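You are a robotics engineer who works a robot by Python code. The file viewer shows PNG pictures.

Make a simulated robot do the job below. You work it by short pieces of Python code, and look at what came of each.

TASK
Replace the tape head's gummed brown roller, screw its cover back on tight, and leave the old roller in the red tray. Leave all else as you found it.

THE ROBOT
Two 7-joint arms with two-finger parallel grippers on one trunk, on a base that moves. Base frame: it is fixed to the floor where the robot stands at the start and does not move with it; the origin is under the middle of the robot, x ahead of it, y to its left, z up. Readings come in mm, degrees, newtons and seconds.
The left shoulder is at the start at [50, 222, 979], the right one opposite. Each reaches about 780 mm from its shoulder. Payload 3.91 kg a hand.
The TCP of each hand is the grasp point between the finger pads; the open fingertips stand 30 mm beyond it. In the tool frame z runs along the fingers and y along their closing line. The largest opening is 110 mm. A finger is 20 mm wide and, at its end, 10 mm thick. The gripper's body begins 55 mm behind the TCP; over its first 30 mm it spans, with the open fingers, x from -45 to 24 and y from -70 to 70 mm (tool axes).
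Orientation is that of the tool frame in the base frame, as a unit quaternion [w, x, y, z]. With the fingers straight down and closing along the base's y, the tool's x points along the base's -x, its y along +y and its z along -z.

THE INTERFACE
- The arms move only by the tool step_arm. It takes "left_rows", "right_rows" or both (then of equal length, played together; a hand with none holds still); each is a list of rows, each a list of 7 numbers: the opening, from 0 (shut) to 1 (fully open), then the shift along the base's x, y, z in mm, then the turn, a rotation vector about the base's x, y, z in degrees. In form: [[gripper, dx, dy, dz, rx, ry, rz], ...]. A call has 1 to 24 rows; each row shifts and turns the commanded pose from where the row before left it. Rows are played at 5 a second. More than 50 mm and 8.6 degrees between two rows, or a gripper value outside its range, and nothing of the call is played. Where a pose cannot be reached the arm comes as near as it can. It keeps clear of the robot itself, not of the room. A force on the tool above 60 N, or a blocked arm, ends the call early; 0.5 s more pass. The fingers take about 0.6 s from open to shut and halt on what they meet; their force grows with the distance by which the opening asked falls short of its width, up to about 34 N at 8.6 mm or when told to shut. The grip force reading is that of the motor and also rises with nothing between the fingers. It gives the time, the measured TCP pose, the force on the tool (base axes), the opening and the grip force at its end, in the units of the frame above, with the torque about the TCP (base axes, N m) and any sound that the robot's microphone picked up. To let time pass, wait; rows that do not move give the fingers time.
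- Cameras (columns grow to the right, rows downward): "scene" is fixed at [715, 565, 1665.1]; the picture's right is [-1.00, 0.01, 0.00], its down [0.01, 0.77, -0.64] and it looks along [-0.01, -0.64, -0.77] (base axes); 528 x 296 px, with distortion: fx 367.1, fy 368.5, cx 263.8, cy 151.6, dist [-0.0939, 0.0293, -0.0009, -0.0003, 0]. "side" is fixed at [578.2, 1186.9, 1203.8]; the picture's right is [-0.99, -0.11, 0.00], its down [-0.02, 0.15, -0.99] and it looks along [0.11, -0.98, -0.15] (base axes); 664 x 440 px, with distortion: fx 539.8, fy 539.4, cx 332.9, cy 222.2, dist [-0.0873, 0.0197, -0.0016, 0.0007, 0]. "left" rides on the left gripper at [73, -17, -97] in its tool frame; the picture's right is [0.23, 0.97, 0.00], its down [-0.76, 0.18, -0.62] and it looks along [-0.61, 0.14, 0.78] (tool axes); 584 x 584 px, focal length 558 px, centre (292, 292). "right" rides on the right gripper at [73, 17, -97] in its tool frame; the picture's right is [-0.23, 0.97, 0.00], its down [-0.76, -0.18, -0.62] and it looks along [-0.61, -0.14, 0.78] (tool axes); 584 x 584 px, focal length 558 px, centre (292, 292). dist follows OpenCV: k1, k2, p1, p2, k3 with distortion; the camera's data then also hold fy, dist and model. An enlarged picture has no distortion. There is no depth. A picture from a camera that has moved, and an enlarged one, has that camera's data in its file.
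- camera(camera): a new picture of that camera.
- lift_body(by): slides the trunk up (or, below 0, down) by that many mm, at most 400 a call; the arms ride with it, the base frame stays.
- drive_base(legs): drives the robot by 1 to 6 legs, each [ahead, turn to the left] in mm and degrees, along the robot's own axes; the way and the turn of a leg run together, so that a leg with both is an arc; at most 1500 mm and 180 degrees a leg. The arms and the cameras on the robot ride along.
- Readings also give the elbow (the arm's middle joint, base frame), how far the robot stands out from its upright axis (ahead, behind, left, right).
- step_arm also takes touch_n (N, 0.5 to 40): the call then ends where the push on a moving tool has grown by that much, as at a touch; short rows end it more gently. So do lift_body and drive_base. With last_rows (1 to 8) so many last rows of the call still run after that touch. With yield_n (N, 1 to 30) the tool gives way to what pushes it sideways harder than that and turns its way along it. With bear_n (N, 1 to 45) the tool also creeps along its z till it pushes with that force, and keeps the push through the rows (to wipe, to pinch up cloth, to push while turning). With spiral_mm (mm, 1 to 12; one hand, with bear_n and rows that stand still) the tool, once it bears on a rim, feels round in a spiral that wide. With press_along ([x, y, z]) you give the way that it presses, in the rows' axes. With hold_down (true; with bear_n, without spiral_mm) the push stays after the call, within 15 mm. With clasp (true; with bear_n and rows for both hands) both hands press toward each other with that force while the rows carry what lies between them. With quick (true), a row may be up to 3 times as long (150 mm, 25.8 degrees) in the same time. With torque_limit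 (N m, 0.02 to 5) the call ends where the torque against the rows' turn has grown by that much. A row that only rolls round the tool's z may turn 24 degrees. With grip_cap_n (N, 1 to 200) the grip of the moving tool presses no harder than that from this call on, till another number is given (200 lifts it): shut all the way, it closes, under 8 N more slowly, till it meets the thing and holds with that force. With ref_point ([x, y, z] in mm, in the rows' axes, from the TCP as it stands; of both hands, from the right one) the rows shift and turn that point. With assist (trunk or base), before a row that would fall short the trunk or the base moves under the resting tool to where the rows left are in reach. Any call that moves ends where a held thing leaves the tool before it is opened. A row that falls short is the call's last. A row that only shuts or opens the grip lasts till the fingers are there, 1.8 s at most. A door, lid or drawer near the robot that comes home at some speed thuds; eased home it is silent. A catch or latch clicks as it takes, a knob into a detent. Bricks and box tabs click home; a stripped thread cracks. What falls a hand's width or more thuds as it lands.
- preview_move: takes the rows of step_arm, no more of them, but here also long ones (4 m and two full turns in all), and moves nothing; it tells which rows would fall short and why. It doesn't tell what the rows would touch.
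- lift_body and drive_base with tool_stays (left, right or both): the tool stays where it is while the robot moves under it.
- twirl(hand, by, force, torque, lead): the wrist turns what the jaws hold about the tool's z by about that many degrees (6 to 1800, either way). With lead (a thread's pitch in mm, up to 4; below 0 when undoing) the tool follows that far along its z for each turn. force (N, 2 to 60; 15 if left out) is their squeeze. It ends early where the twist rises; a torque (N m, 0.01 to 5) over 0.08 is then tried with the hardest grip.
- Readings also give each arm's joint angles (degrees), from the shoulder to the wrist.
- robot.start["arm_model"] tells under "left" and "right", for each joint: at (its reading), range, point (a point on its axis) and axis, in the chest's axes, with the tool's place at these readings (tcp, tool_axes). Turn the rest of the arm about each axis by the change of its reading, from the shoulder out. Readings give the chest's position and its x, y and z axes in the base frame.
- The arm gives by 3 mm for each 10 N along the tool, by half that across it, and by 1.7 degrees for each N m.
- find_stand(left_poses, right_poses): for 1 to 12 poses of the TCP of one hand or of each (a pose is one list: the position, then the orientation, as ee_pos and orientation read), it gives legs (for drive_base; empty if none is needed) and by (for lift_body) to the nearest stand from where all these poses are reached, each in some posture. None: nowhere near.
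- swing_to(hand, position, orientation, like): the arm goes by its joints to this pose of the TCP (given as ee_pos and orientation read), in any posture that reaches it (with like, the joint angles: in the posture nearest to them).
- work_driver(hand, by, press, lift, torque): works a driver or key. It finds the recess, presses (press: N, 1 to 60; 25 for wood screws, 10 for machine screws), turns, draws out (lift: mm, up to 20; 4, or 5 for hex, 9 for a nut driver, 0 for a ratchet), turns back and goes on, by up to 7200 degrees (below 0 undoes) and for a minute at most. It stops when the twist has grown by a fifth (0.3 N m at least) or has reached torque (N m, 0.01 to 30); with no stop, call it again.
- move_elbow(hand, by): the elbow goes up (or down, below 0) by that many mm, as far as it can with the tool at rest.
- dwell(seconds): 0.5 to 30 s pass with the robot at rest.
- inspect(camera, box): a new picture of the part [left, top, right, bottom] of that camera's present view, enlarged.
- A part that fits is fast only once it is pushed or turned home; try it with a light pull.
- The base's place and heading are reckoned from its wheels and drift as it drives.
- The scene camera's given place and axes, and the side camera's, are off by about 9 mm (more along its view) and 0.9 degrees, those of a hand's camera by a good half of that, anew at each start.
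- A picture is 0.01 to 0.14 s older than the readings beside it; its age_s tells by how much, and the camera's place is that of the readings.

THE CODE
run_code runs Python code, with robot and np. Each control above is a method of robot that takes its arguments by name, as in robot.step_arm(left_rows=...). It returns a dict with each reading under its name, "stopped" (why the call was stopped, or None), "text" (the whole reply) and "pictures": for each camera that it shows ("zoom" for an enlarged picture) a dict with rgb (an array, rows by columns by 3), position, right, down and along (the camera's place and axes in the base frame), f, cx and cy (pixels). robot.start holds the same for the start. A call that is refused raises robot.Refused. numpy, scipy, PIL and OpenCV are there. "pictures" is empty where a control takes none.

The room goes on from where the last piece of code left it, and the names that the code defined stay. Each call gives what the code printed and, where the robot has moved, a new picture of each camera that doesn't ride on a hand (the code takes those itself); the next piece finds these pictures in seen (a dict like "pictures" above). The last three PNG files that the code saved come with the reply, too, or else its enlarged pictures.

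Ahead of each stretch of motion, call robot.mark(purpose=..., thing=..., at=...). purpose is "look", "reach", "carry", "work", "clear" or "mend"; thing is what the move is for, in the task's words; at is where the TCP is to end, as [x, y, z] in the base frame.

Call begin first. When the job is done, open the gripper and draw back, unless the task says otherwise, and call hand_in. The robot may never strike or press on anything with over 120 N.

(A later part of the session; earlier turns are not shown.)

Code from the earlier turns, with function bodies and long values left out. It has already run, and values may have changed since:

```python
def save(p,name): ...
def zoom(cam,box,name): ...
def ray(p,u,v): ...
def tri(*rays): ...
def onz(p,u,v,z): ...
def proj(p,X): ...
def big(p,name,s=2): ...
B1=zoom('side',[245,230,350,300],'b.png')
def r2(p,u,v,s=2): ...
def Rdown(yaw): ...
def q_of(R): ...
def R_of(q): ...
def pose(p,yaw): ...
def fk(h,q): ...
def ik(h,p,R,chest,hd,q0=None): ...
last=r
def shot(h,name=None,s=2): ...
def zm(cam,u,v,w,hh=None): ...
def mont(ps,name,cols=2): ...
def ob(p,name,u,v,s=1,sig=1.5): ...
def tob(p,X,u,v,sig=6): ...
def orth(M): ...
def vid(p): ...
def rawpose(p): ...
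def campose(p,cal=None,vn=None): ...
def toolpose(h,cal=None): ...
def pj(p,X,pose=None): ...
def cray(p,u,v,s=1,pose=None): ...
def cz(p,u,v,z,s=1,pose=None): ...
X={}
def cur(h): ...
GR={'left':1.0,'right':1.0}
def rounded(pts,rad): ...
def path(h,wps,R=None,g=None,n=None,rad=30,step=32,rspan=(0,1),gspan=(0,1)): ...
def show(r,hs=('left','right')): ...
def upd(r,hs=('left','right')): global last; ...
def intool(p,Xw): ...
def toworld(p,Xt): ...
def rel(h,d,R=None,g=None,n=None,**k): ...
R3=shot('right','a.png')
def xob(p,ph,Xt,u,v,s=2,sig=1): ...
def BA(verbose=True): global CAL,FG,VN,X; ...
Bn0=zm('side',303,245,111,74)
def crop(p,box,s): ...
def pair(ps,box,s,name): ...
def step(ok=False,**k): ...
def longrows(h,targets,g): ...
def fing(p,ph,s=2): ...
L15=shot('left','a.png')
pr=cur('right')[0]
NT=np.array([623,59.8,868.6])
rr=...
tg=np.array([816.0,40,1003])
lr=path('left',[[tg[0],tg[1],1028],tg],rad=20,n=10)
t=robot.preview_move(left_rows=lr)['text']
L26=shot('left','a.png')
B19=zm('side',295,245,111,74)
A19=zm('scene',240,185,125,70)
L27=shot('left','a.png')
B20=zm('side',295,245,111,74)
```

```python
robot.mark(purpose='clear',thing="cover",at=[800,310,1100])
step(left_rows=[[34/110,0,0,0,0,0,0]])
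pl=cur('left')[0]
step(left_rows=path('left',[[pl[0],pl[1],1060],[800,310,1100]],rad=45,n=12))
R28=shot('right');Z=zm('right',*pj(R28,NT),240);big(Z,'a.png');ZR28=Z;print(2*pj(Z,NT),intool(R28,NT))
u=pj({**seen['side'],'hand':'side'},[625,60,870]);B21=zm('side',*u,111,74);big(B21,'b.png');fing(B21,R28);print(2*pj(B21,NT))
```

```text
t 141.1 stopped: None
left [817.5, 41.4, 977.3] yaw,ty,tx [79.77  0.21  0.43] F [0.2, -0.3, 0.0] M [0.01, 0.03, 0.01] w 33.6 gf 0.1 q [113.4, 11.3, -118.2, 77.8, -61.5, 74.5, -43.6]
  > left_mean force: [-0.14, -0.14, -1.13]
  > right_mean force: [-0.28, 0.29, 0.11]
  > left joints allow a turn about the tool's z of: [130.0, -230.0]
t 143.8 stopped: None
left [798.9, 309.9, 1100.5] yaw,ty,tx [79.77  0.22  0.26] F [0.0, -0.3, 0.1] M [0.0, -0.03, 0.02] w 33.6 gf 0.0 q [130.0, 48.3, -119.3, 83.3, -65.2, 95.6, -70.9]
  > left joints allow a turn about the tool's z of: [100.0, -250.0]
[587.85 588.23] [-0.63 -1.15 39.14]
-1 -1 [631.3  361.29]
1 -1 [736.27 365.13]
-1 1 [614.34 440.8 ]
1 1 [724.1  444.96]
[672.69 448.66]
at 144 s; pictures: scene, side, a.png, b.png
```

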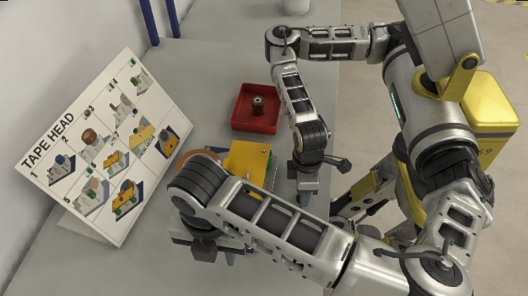

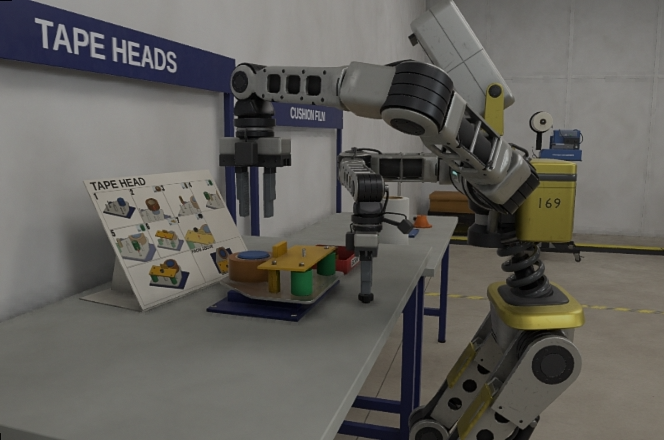

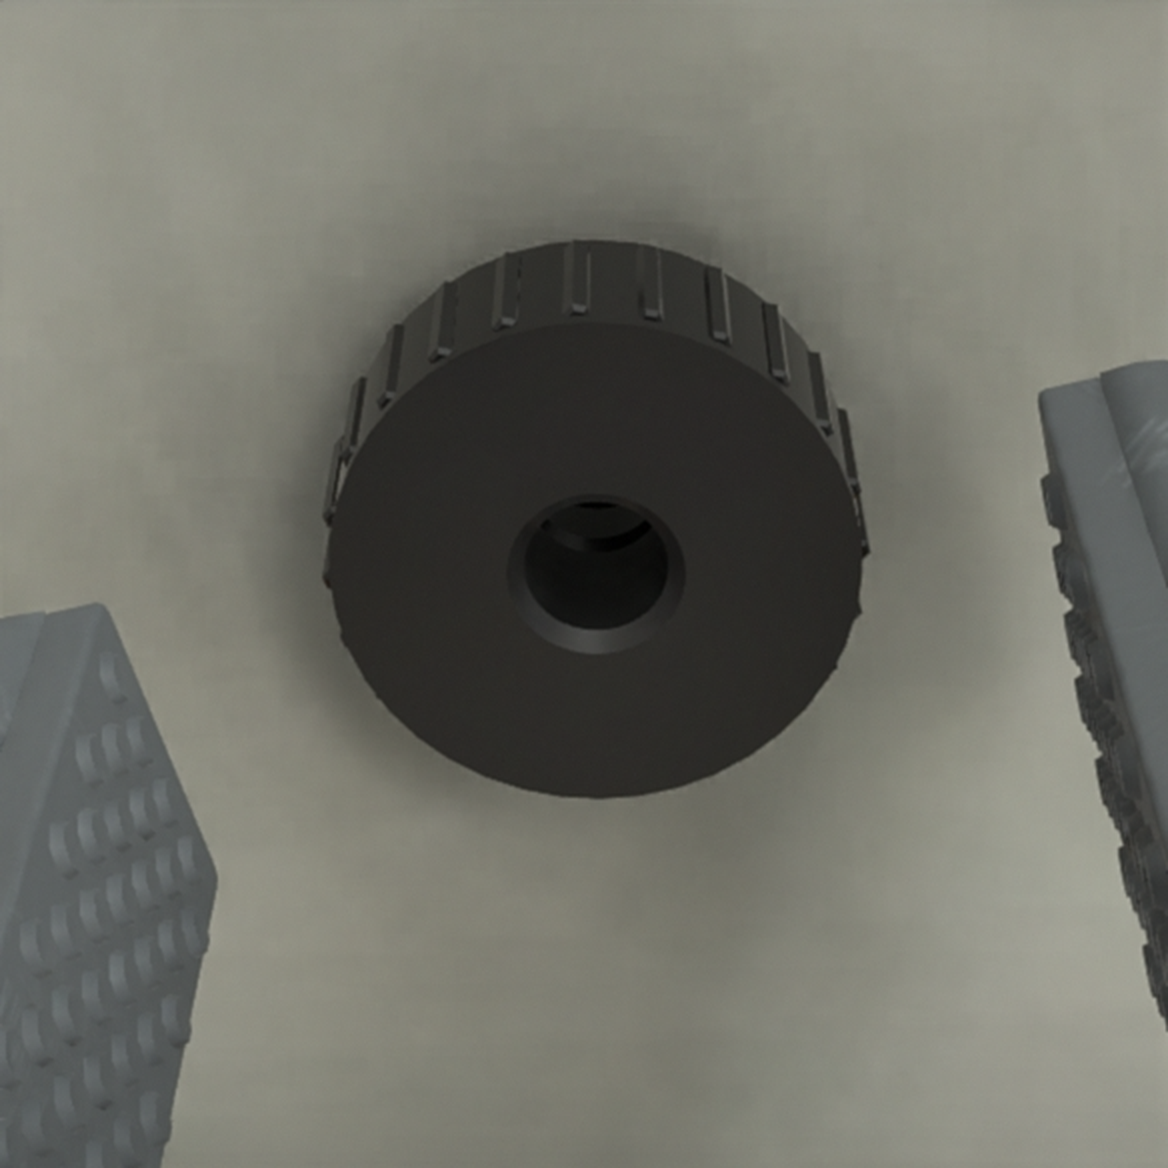

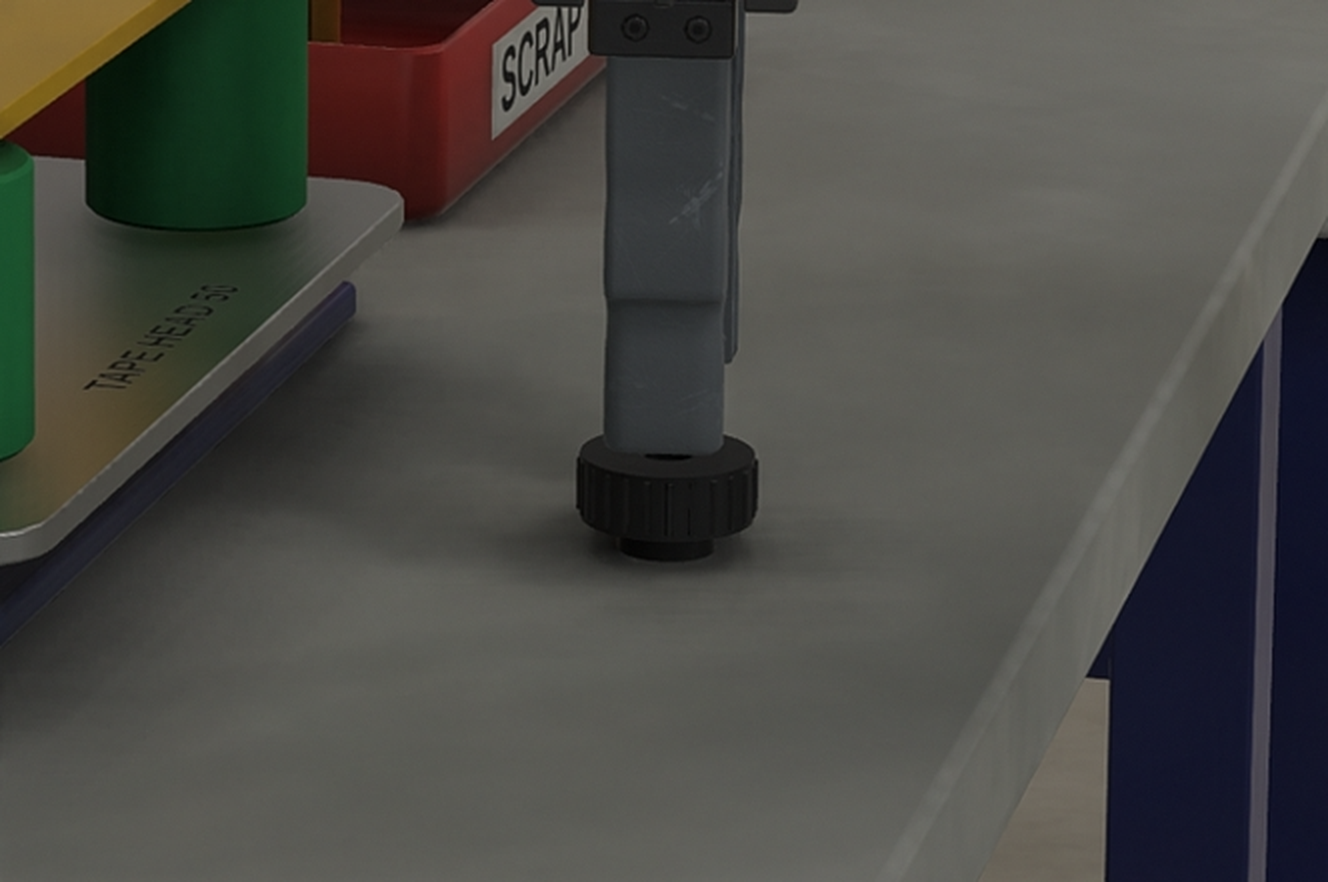

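```python
Nt=cz(ZR28,597,576,40.0,2,toolpose('right'));print(Nt)
Nt[0]=(Nt[0]-0.9)/2
d=cur('right')[1].apply(Nt-[0,0,16]);print(d)
robot.mark(purpose='reach',thing="cover's thumb nut",at=list(cur('right')[0]+d))
step(right_rows=rel('right',d,g=42/110,n=3)+[[0,0,0,0,0,0,0]])
R29=shot('right');Z=zm('right',*pj(R3,X['nutTop']),240);big(Z,'a.png');ZR29=Z;print(2*pj(Z,[0,0,16],toolpose('right')))
B22=zm('side',*u,111,74);big(B22,'b.png')
```

```text
[-0.46 -0.52 40.  ]
[  0.68  -0.37 -24.  ]
t 145.1 stopped: None
right [623.8, 60.5, 885.0] yaw,ty,tx [-0.    0.11  0.34] F [-0.2, 0.4, 0.2] M [0.01, -0.01, 0.04] w 30.9 gf 34.4 q [87.5, 3.8, -98.3, 106.9, -94.9, 82.4, -76.2]
  > right joints allow a turn about the tool's z of: [260.0, -90.0]
[568.01 593.12]
at 145 s; pictures: scene, side, a.png, b.png
```

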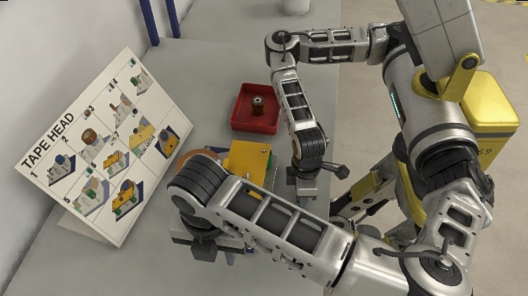

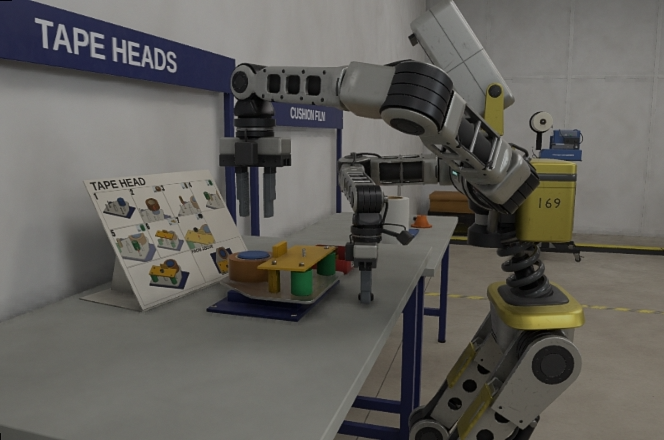

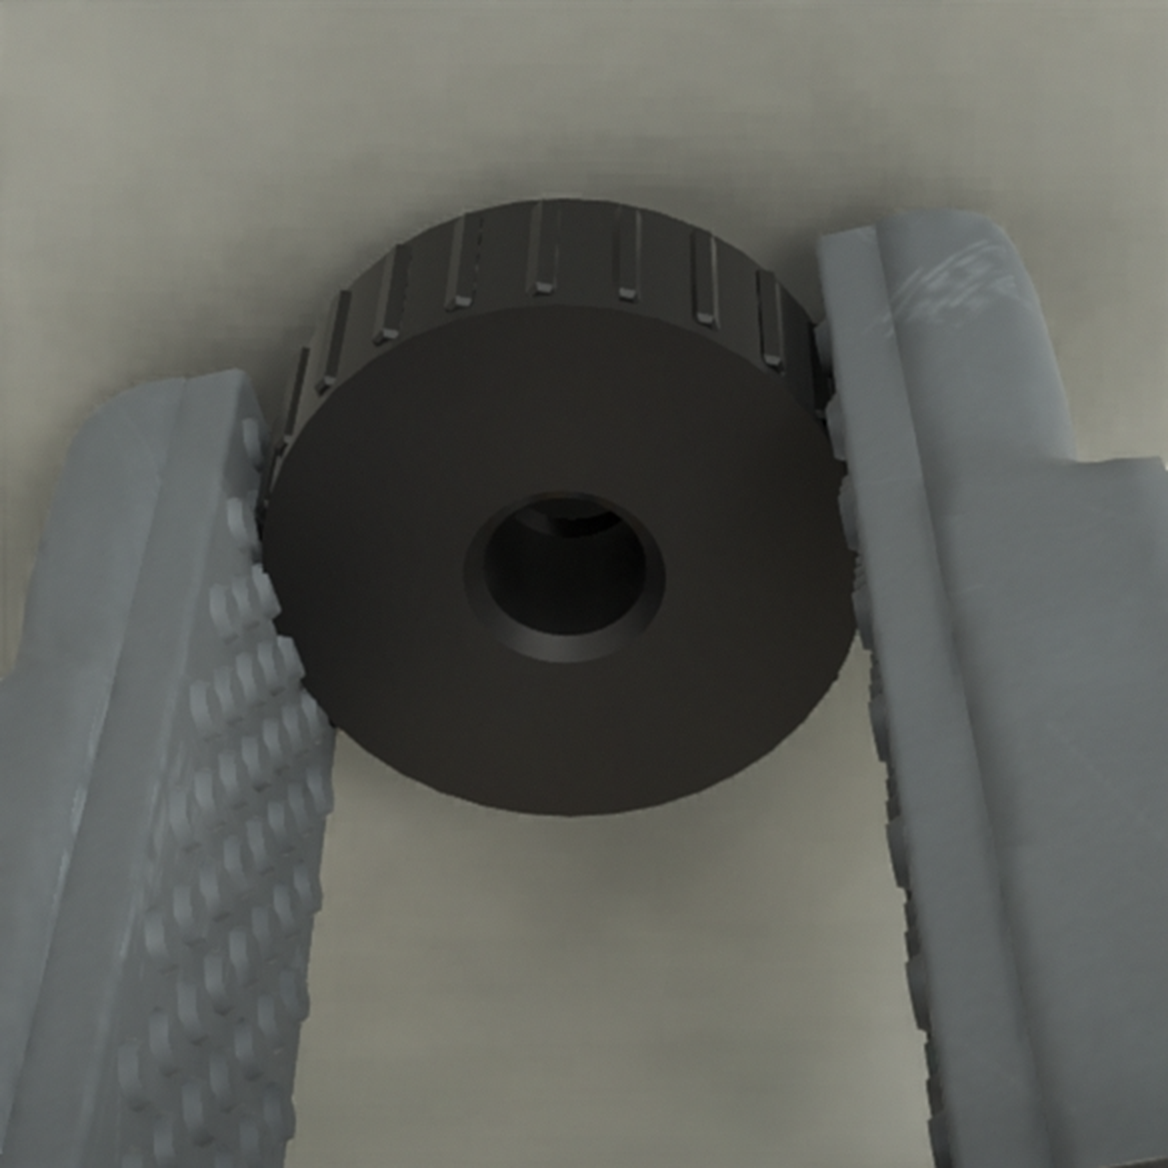

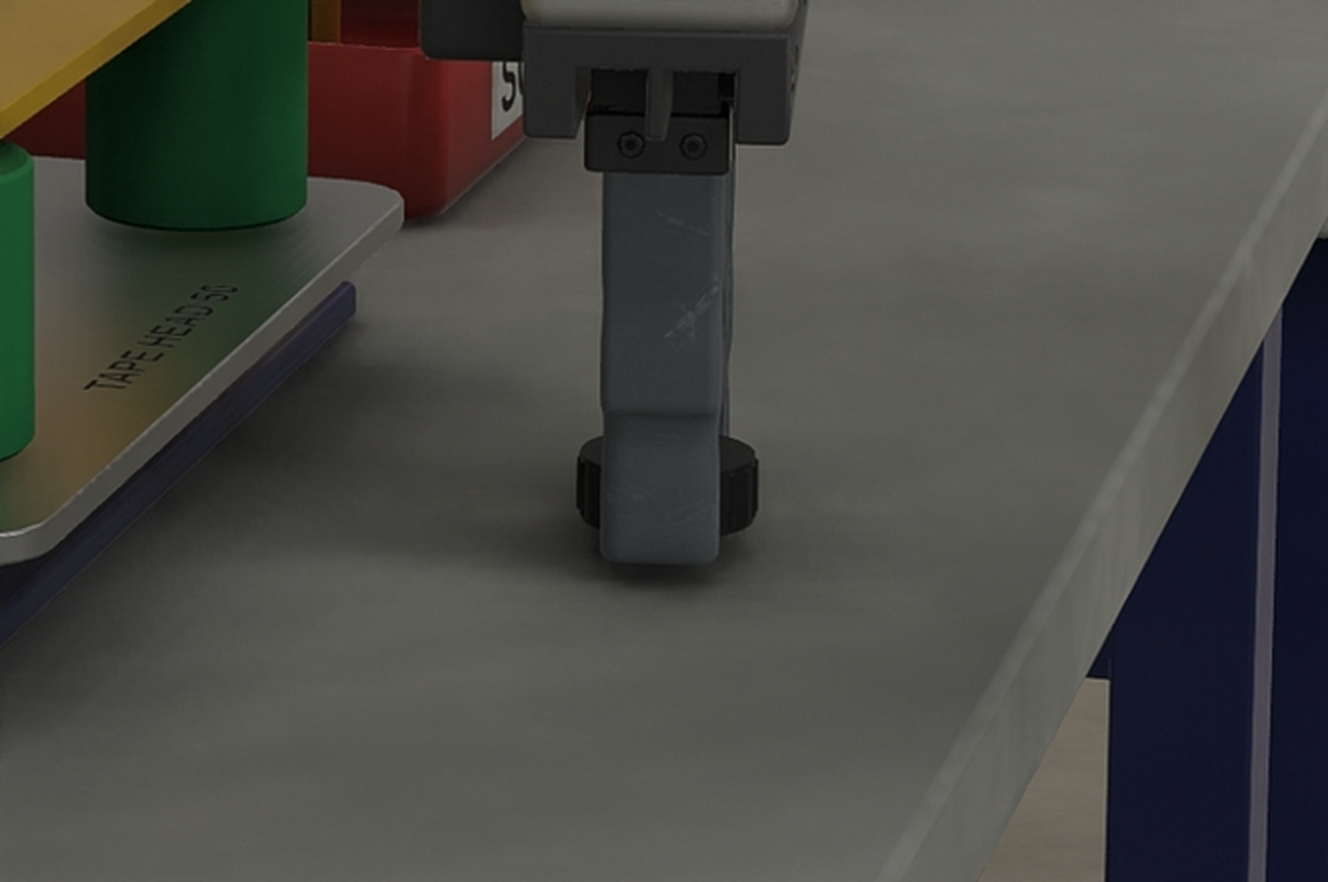

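```python
ST=X['stud'].copy();pr=cur('right')[0]
rr=path('right',[[pr[0],pr[1],1020],[ST[0],ST[1],1035],[ST[0],ST[1],1002]],Rdown(45),rad=55,n=14,rspan=(.1,.9))
t=robot.preview_move(right_rows=rr)['text'];assert t.startswith('every'),t
robot.mark(purpose='carry',thing="cover's thumb nut",at=[ST[0],ST[1],986])
step(right_rows=rr)
R30=shot('right','a.png');B23=zm('side',303,245,111,74);big(B23,'b.png');print(toworld(R30,[.4,0,34.8]),ST,2*pj(R30,X['pinGreen']))
A23=zm('scene',248,165,89,50);big(A23,'c.png');fing(B23,R30);fing(A23,R30)
```

```text
t 148.4 stopped: None
right [760.7, 50.8, 999.6] yaw,ty,tx [45.03 -0.17  0.19] F [0.1, 0.6, -0.3] M [0.03, 0.01, 0.03] w 30.9 gf 33.8 q [95.5, 4.0, -85.4, 79.4, -85.7, 95.7, -149.2]
  > right joints allow a turn about the tool's z of: [320.0, -20.0]
[759.9   50.14 965.51] [761.14  50.62 962.89] [1022.77  564.48]
-1 -1 [591.79 434.11]
1 -1 [678.36 421.88]
-1 1 [695.19 462.69]
1 1 [782.55 449.89]
-1 -1 [434.96 344.79]
1 -1 [506.1  288.89]
-1 1 [548.21 438.04]
1 1 [619.42 380.24]
at 148 s; pictures: scene, side, a.png, b.png, c.png
```

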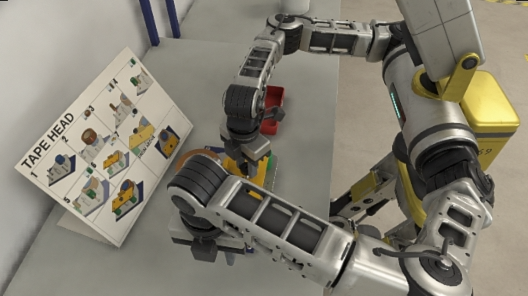

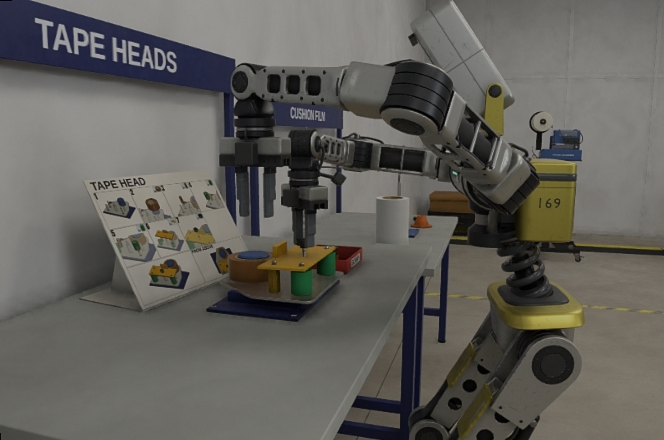

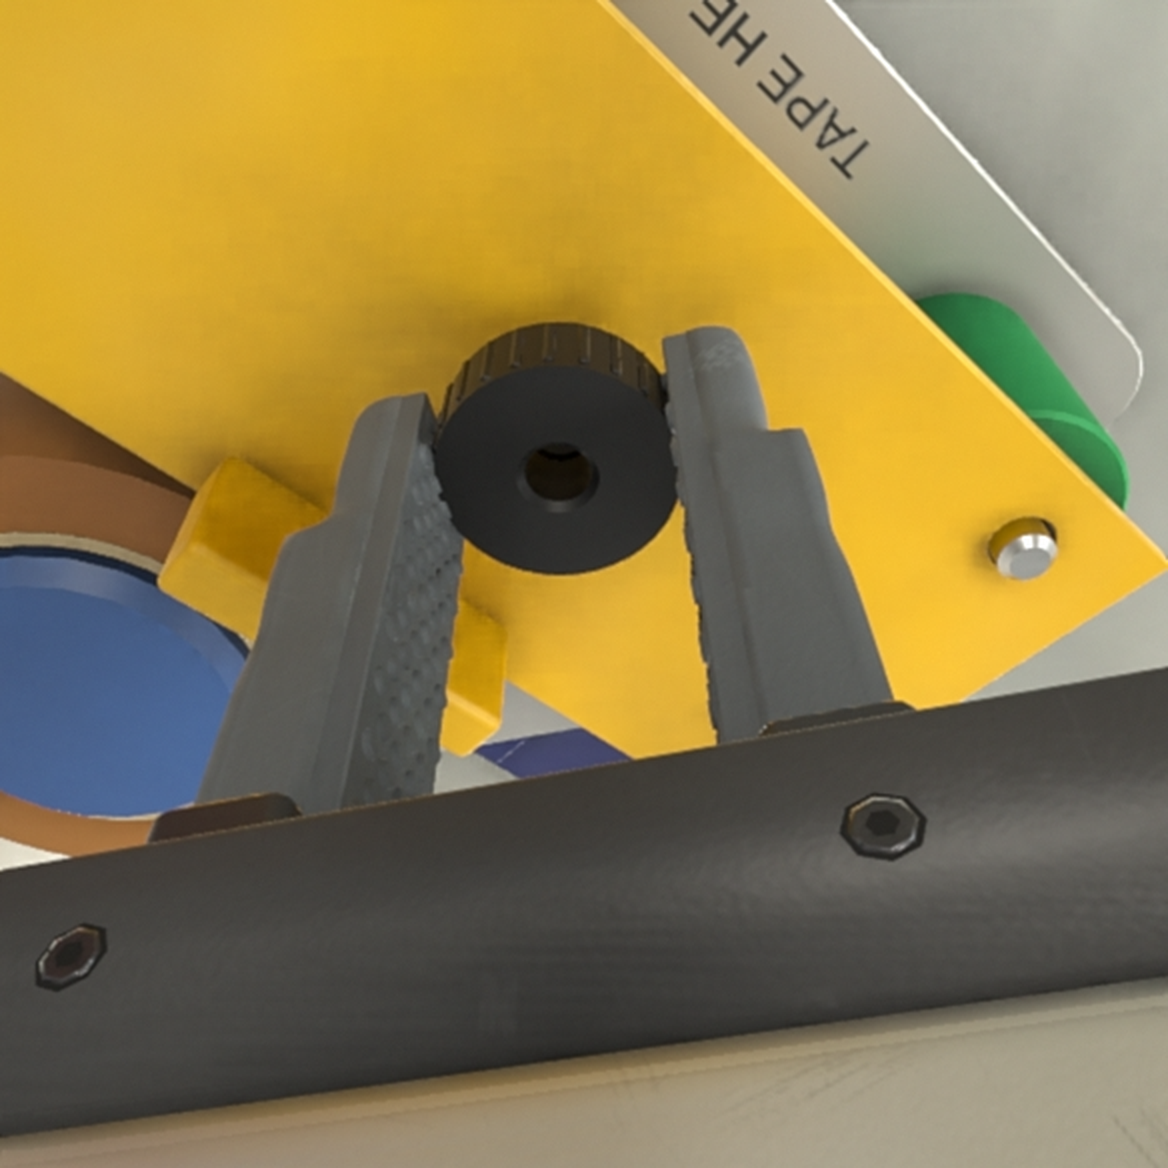

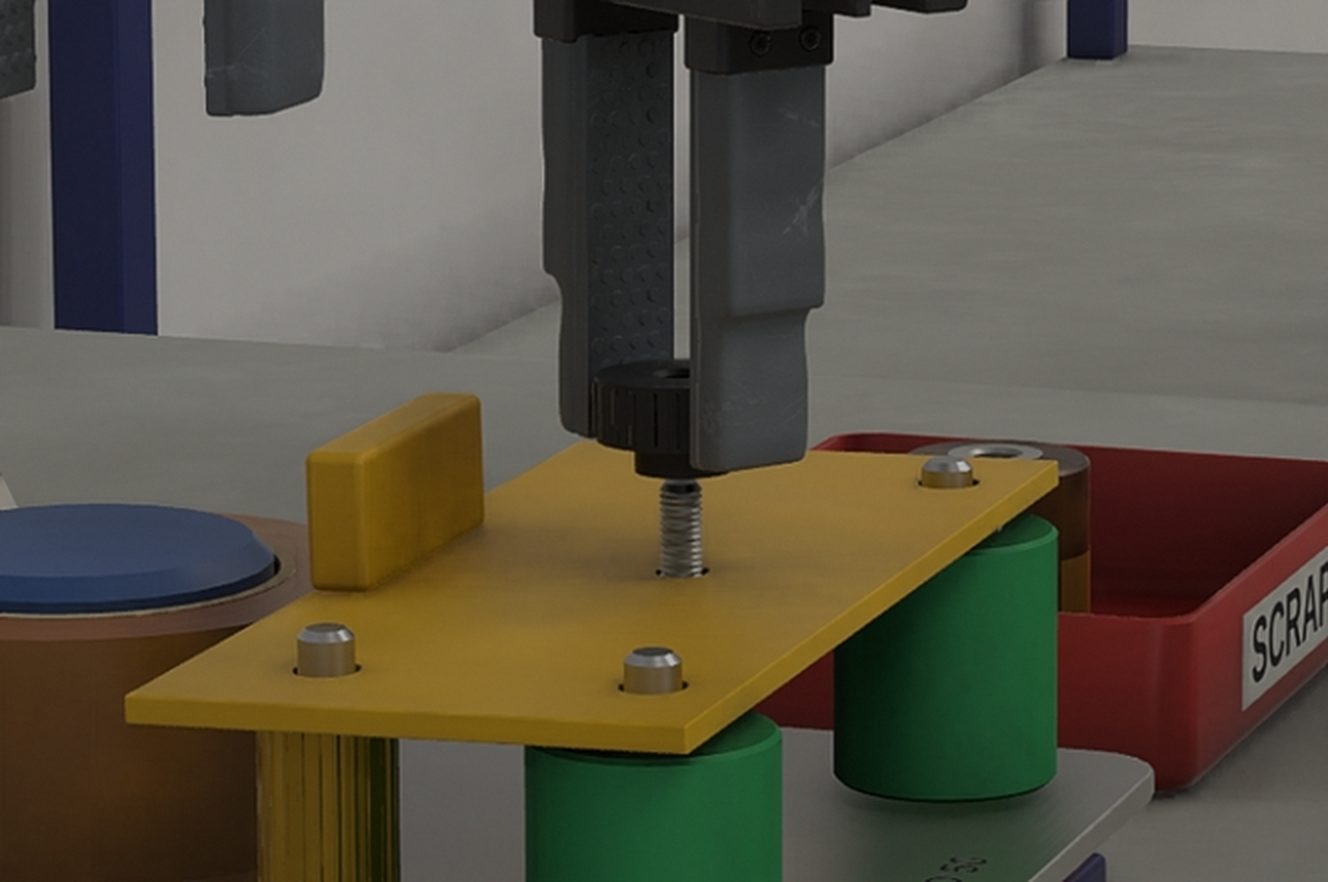

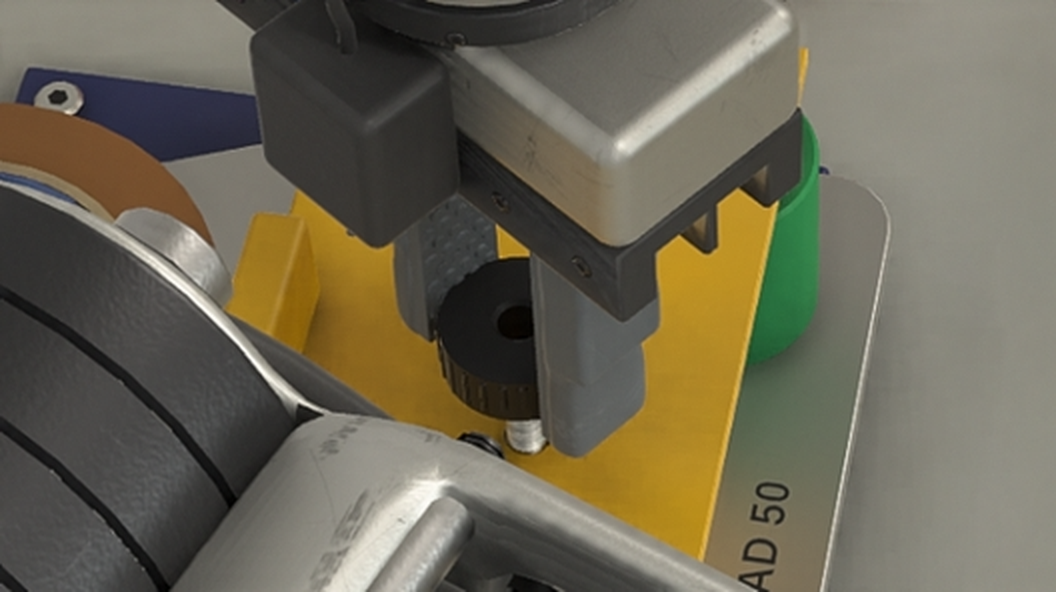

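```python
Hh,e=tri(cray(A23,521,320,2),cray(B23,684,374,2));print(Hh,e,ST-Hh)
dy=float(np.clip(ST[1]-Hh[1],-1,1))
r=step(ok=True,right_rows=[[0,0.5,dy,-0.5,0,0,0]]+[[0,0,0,-1.5,0,0,0]]*12,touch_n=3.5)
R31=shot('right');Z=zm('right',*pj(R3,X['nutTop']),240);save(Z,'a.png');Bn3=zm('side',303,245,111,74);pair([Bn0,Bn3],(265,160,415,320),4,'b.png');print(toworld(R31,[.4,0,34.8]))
```

```text
[760.71  49.22 982.67] [0.017435537213621947, 0.017435537213410752] [  0.43   1.4  -19.77]
t 151.6 stopped: stopped in row 13 (right hand): the force on the tool changed by as much as was asked; the commanded pose now lies on the row's line, as far along as the tool got
right [761.5, 52.3, 985.8] yaw,ty,tx [45.03 -0.26 -0.02] F [0.7, -0.8, -0.7] M [0.0, -0.05, 0.0] w 30.6 gf 34.0 q [94.2, 4.0, -86.3, 79.7, -86.9, 94.4, -149.0]
  > right joints allow a turn about the tool's z of: [320.0, -20.0]
  > stopped in row 13 (right hand): the force on the tool changed by as much as was asked; the commanded pose now lies on the row's line, as far along as the tool got
[761.25  50.8  951.18]
at 152 s; pictures: scene, side, a.png, b.png
```

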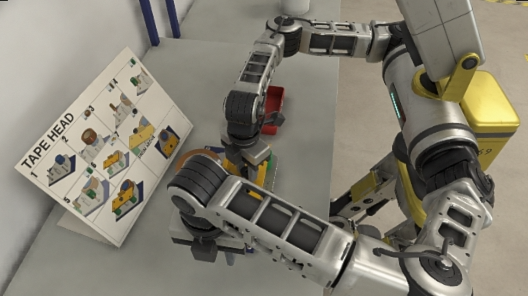

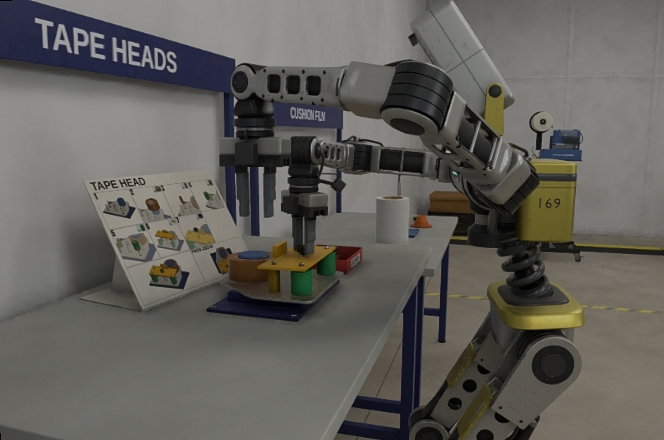

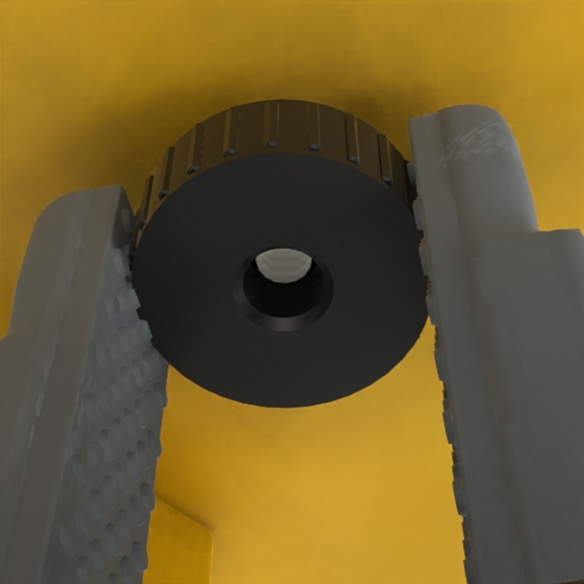

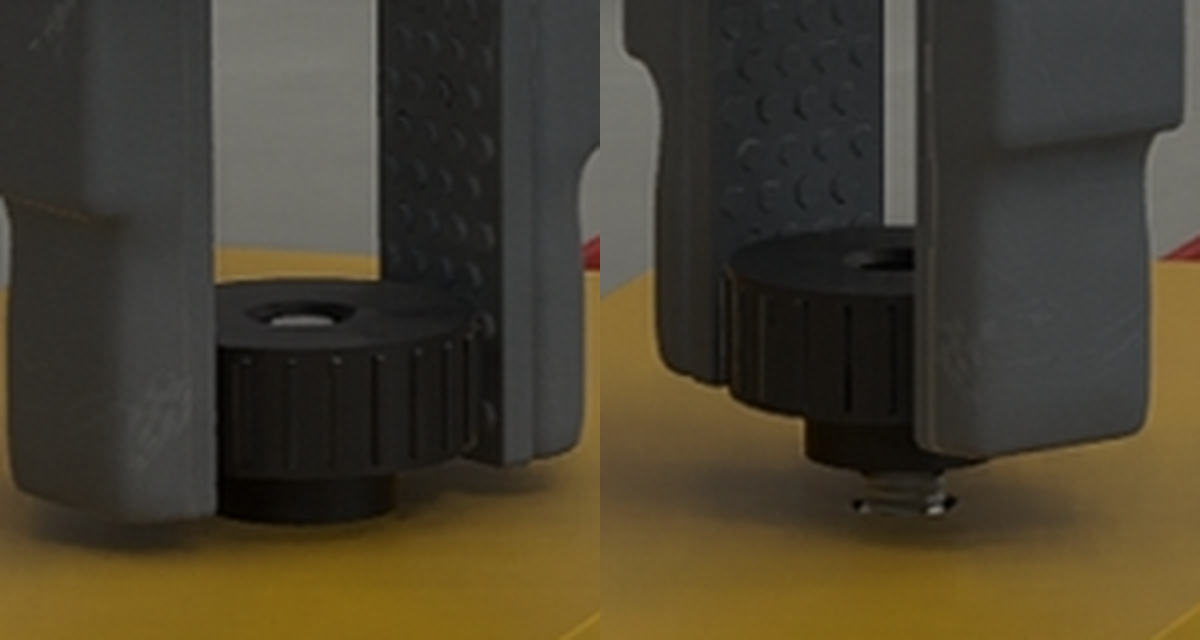

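```python
robot.mark(purpose='work',thing="cover's thumb nut",at=[ST[0],ST[1],980.5])
r=upd(robot.twirl(hand='right',by=1800,force=20,torque=0.7,lead=1.25),['right'])
R32=shot('right');Z=zm('right',*pj(R3,X['nutTop']),240);save(Z,'a.png');Bn4=zm('side',303,245,111,74);pair([Bn0,Bn4],(265,160,415,320),4,'b.png');big(Bn4,'c.png')
```

```text
t 208.4 stopped: it turns too hard, or the strokes slip, at about 0.67 N m
right [761.2, 50.9, 981.6] yaw,ty,tx [-179.2    -0.92    0.01] F [0.4, -0.4, -0.2] M [0.04, 0.0, 0.0] w 47.9 gf 0.0 q [94.9, 4.1, -88.1, 80.2, -86.5, 92.9, 75.5]
  > left_mean force: [-0.19, 0.02, -0.02]
  > right_mean force: [0.13, 0.17, 0.41]
  > fingers rolled: 1471.0
  > strokes: 10
  > stopped: it turns too hard, or the strokes slip, at about 0.67 N m
at 208 s; pictures: scene, side, a.png, b.png, c.png
```

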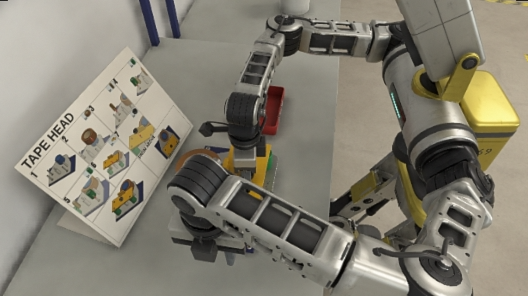

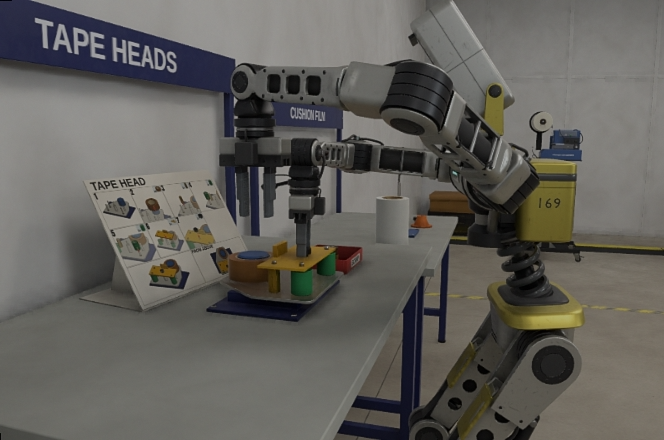

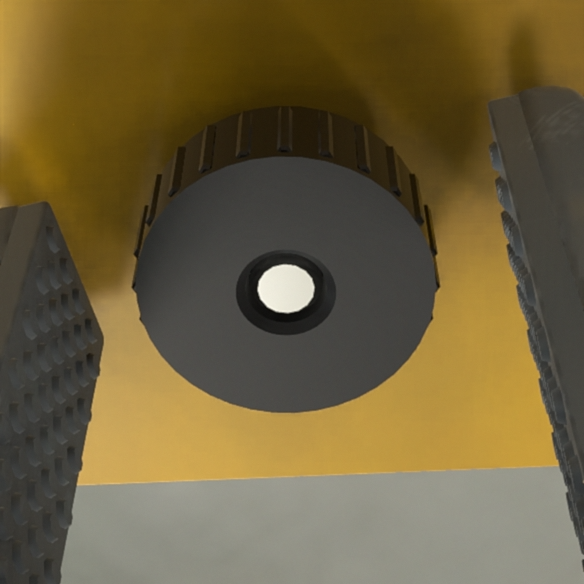

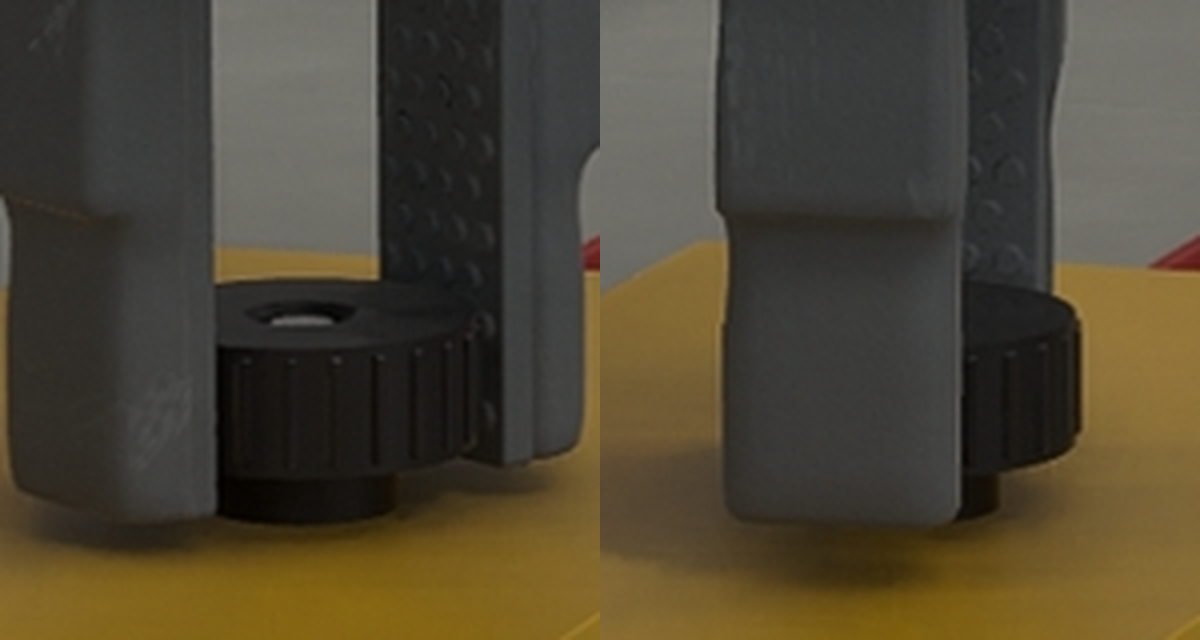

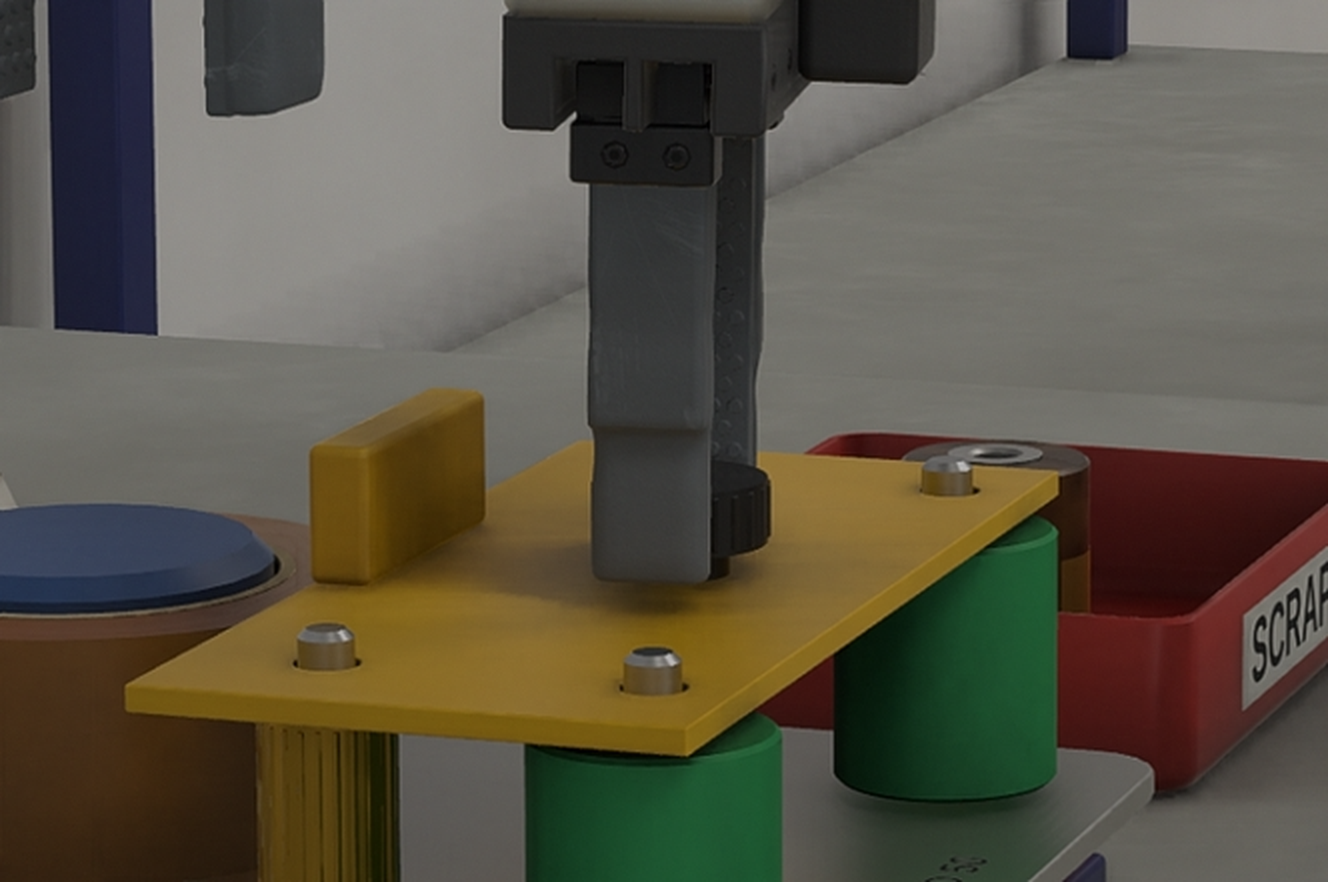

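```python
pr=cur('right')[0]
rr=path('right',[[pr[0],pr[1],1075],[670,-130,1140]],g=1,rad=50,n=12,gspan=(.25,1))
lr=path('left',[[720,290,1150]],g=1,n=12)
t=robot.preview_move(right_rows=rr,left_rows=lr)['text'];assert t.startswith('every'),t
robot.mark(purpose='clear',thing="tape head",at=[670,-130,1140])
step(right_rows=rr,left_rows=lr)
F1=zoom('side',[245,230,350,300],'a.png');big(F1,'a.png')
F2=zoom('side',[70,160,430,330],'b.png');big(F2,'b.png')
pair([B1,F1],(280,70,460,200),3,'c.png')
```

```text
t 209.7 stopped: stopped in row 4 (right hand): the held thing left the tool; the commanded pose is now the measured one
left [778.7, 304.5, 1113.1] yaw,ty,tx [79.77  0.29  0.35] F [0.4, -0.1, -0.2] M [-0.02, 0.01, 0.02] w 55.6 gf 0.1 q [132.7, 50.5, -118.5, 88.0, -64.7, 97.6, -67.9]
right [758.7, 44.6, 1055.8] yaw,ty,tx [-179.08   -1.26    0.24] F [0.3, 0.0, -0.3] M [0.01, 0.01, 0.04] w 6.1 gf 0.1 q [101.7, 4.4, -82.9, 78.4, -81.1, 99.5, 74.7]
  > left joints allow a turn about the tool's z of: [100.0, -240.0]
  > right joints allow a turn about the tool's z of: [100.0, -240.0]
  > stopped in row 4 (right hand): the held thing left the tool; the commanded pose is now the measured one
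Traceback (most recent call last):
  File "code51", line 7, in <module>
    step(right_rows=rr,left_rows=lr)
    ~~~~^^^^^^^^^^^^^^^^^^^^^^^^^^^^
  File "code23", line 6, in step
    if r['stopped'] and not ok: raise RuntimeError(r['stopped'])
                                ^^^^^^^^^^^^^^^^^^^^^^^^^^^^^^^^
RuntimeError: stopped in row 4 (right hand): the held thing left the tool; the commanded pose is now the measured one
at 210 s; pictures: scene, side
```

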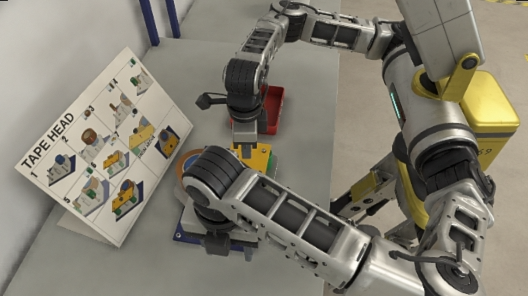

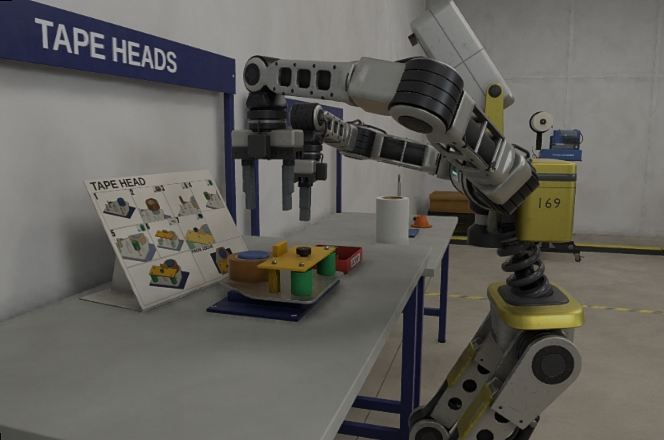

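```python
Bn5=zm('side',303,245,111,74);pair([Bn4,Bn5,Bn0],(290,215,400,305),4,'b.png');big(Bn5,'c.png')
pair([Bn4,Bn5],(350,225,395,295),12,'a.png')
for p in (Bn4,Bn5): print(np.round(np.asarray(p['rgb'],float)[252:268,356:388].mean((0,2))))
```

```text
[ 13.  19.  21.  25.  26.  25.  26.  26.  27.  21.  18.  22.  25.  26.
  23.  23.  23.  22.  21.  22.  27.  25.  24.  27.  25.  25.  36.  28.
  23.  72. 110. 101.]
[ 23.  25.  25.  29.  29.  29.  28.  28.  29.  23.  20.  25.  27.  26.
  24.  24.  25.  22.  22.  23.  28.  25.  24.  27.  25.  25.  37.  28.
  23.  76. 118. 107.]
at 210 s; pictures: b.png, c.png, a.png
```

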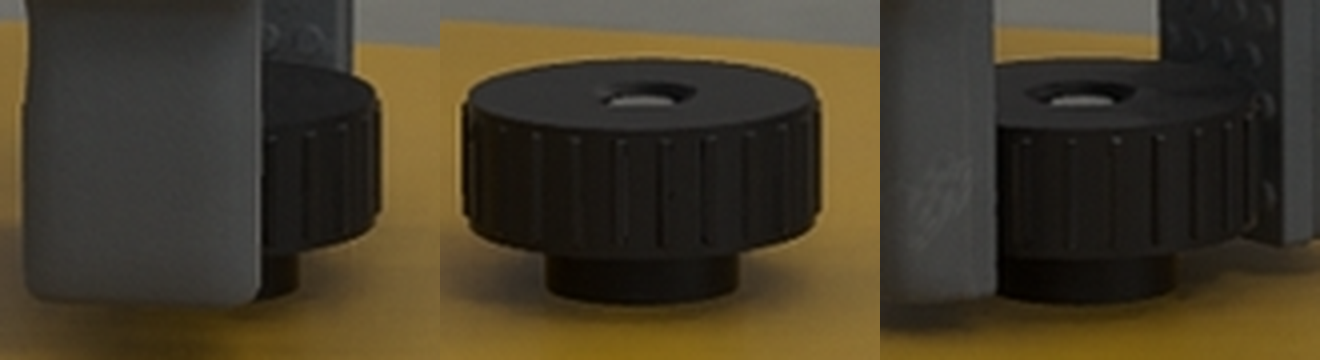

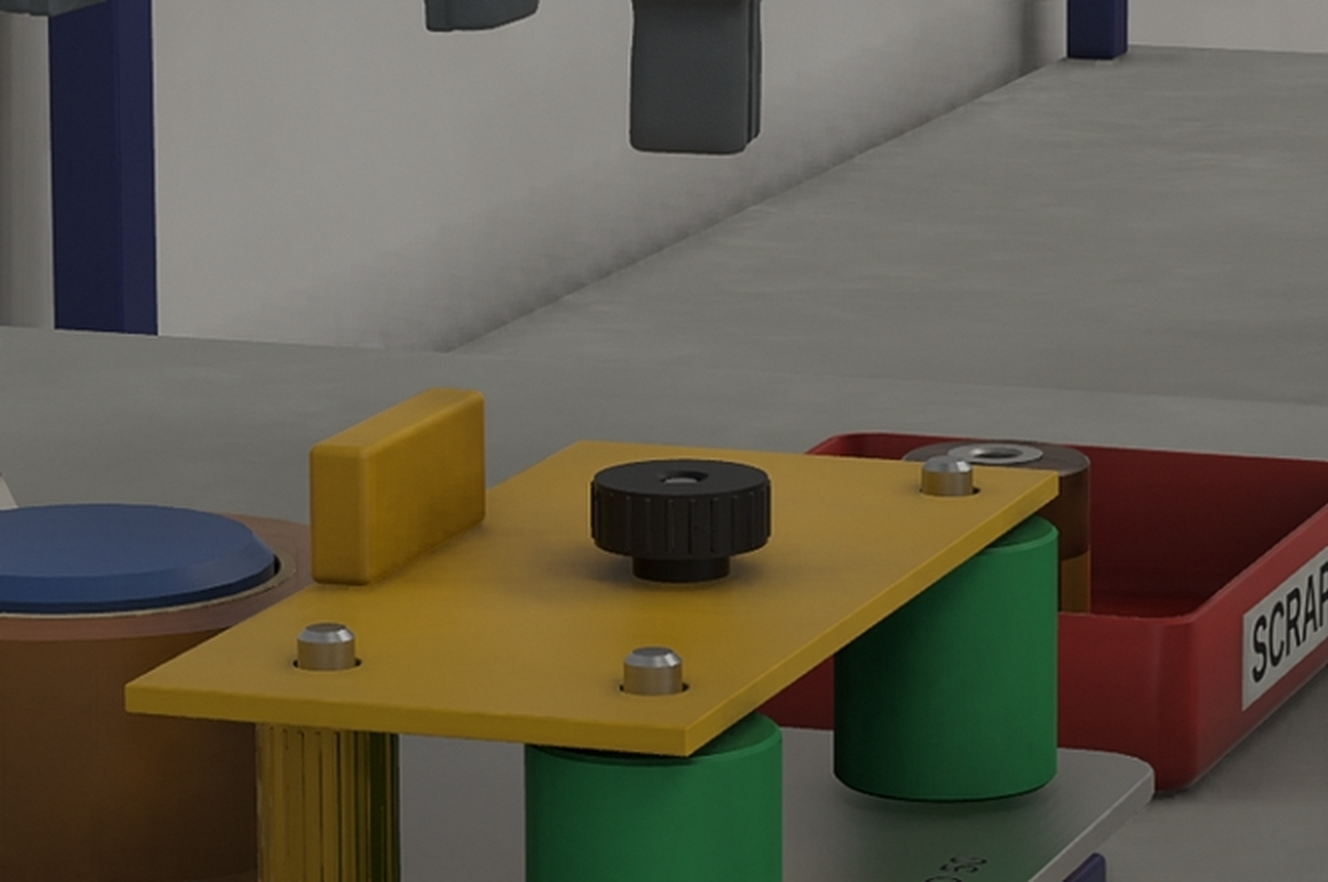

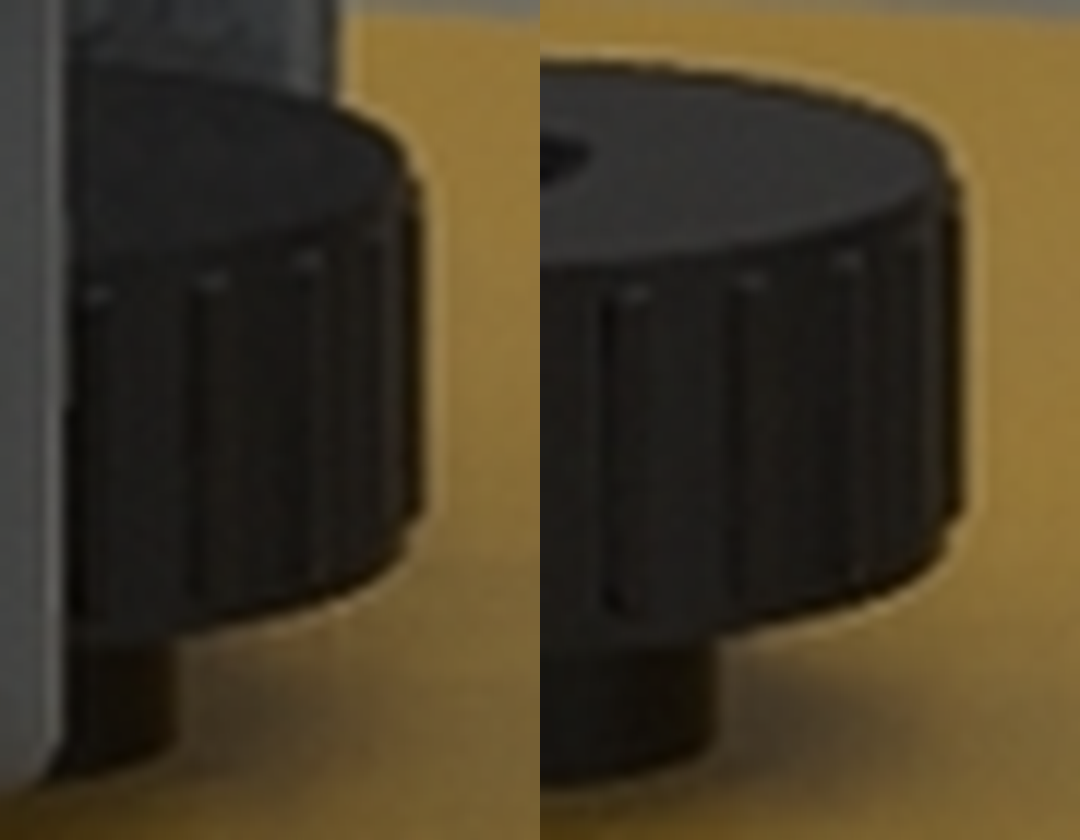

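```python
GR['right']=last['right_gripper_width']/110+.1;GR['left']=last['left_gripper_width']/110
rr=path('right',[[660,-130,1160]],g=1,n=9);lr=path('left',[[690,270,1170]],g=1,n=9)
t=robot.preview_move(right_rows=rr,left_rows=lr)['text'];assert t.startswith('every'),t
robot.mark(purpose='clear',thing="tape head",at=[660,-130,1160])
step(right_rows=rr,left_rows=lr)
F1=zoom('side',[245,230,350,300],'a.png');big(F1,'a.png')
F2=zoom('side',[70,160,430,330],'b.png');big(F2,'b.png')
shot('right','c.png',1);
```

```text
t 212.0 stopped: None
left [690.4, 271.5, 1171.5] yaw,ty,tx [79.93  0.03  0.57] F [-0.3, 0.7, -0.4] M [-0.03, -0.01, -0.01] w 109.5 gf 0.1 q [144.7, 55.0, -113.8, 103.1, -56.3, 105.5, -54.1]
right [659.6, -130.0, 1159.3] yaw,ty,tx [-179.08   -1.37    0.35] F [0.3, 0.5, -0.9] M [-0.03, 0.02, 0.0] w 109.8 gf 0.1 q [122.7, 39.0, -83.3, 109.8, -56.9, 104.9, 76.1]
  > left joints allow a turn about the tool's z of: [120.0, -240.0]
  > right joints allow a turn about the tool's z of: [130.0, -250.0]
at 212 s; pictures: scene, side, a.png, b.png, c.png
```

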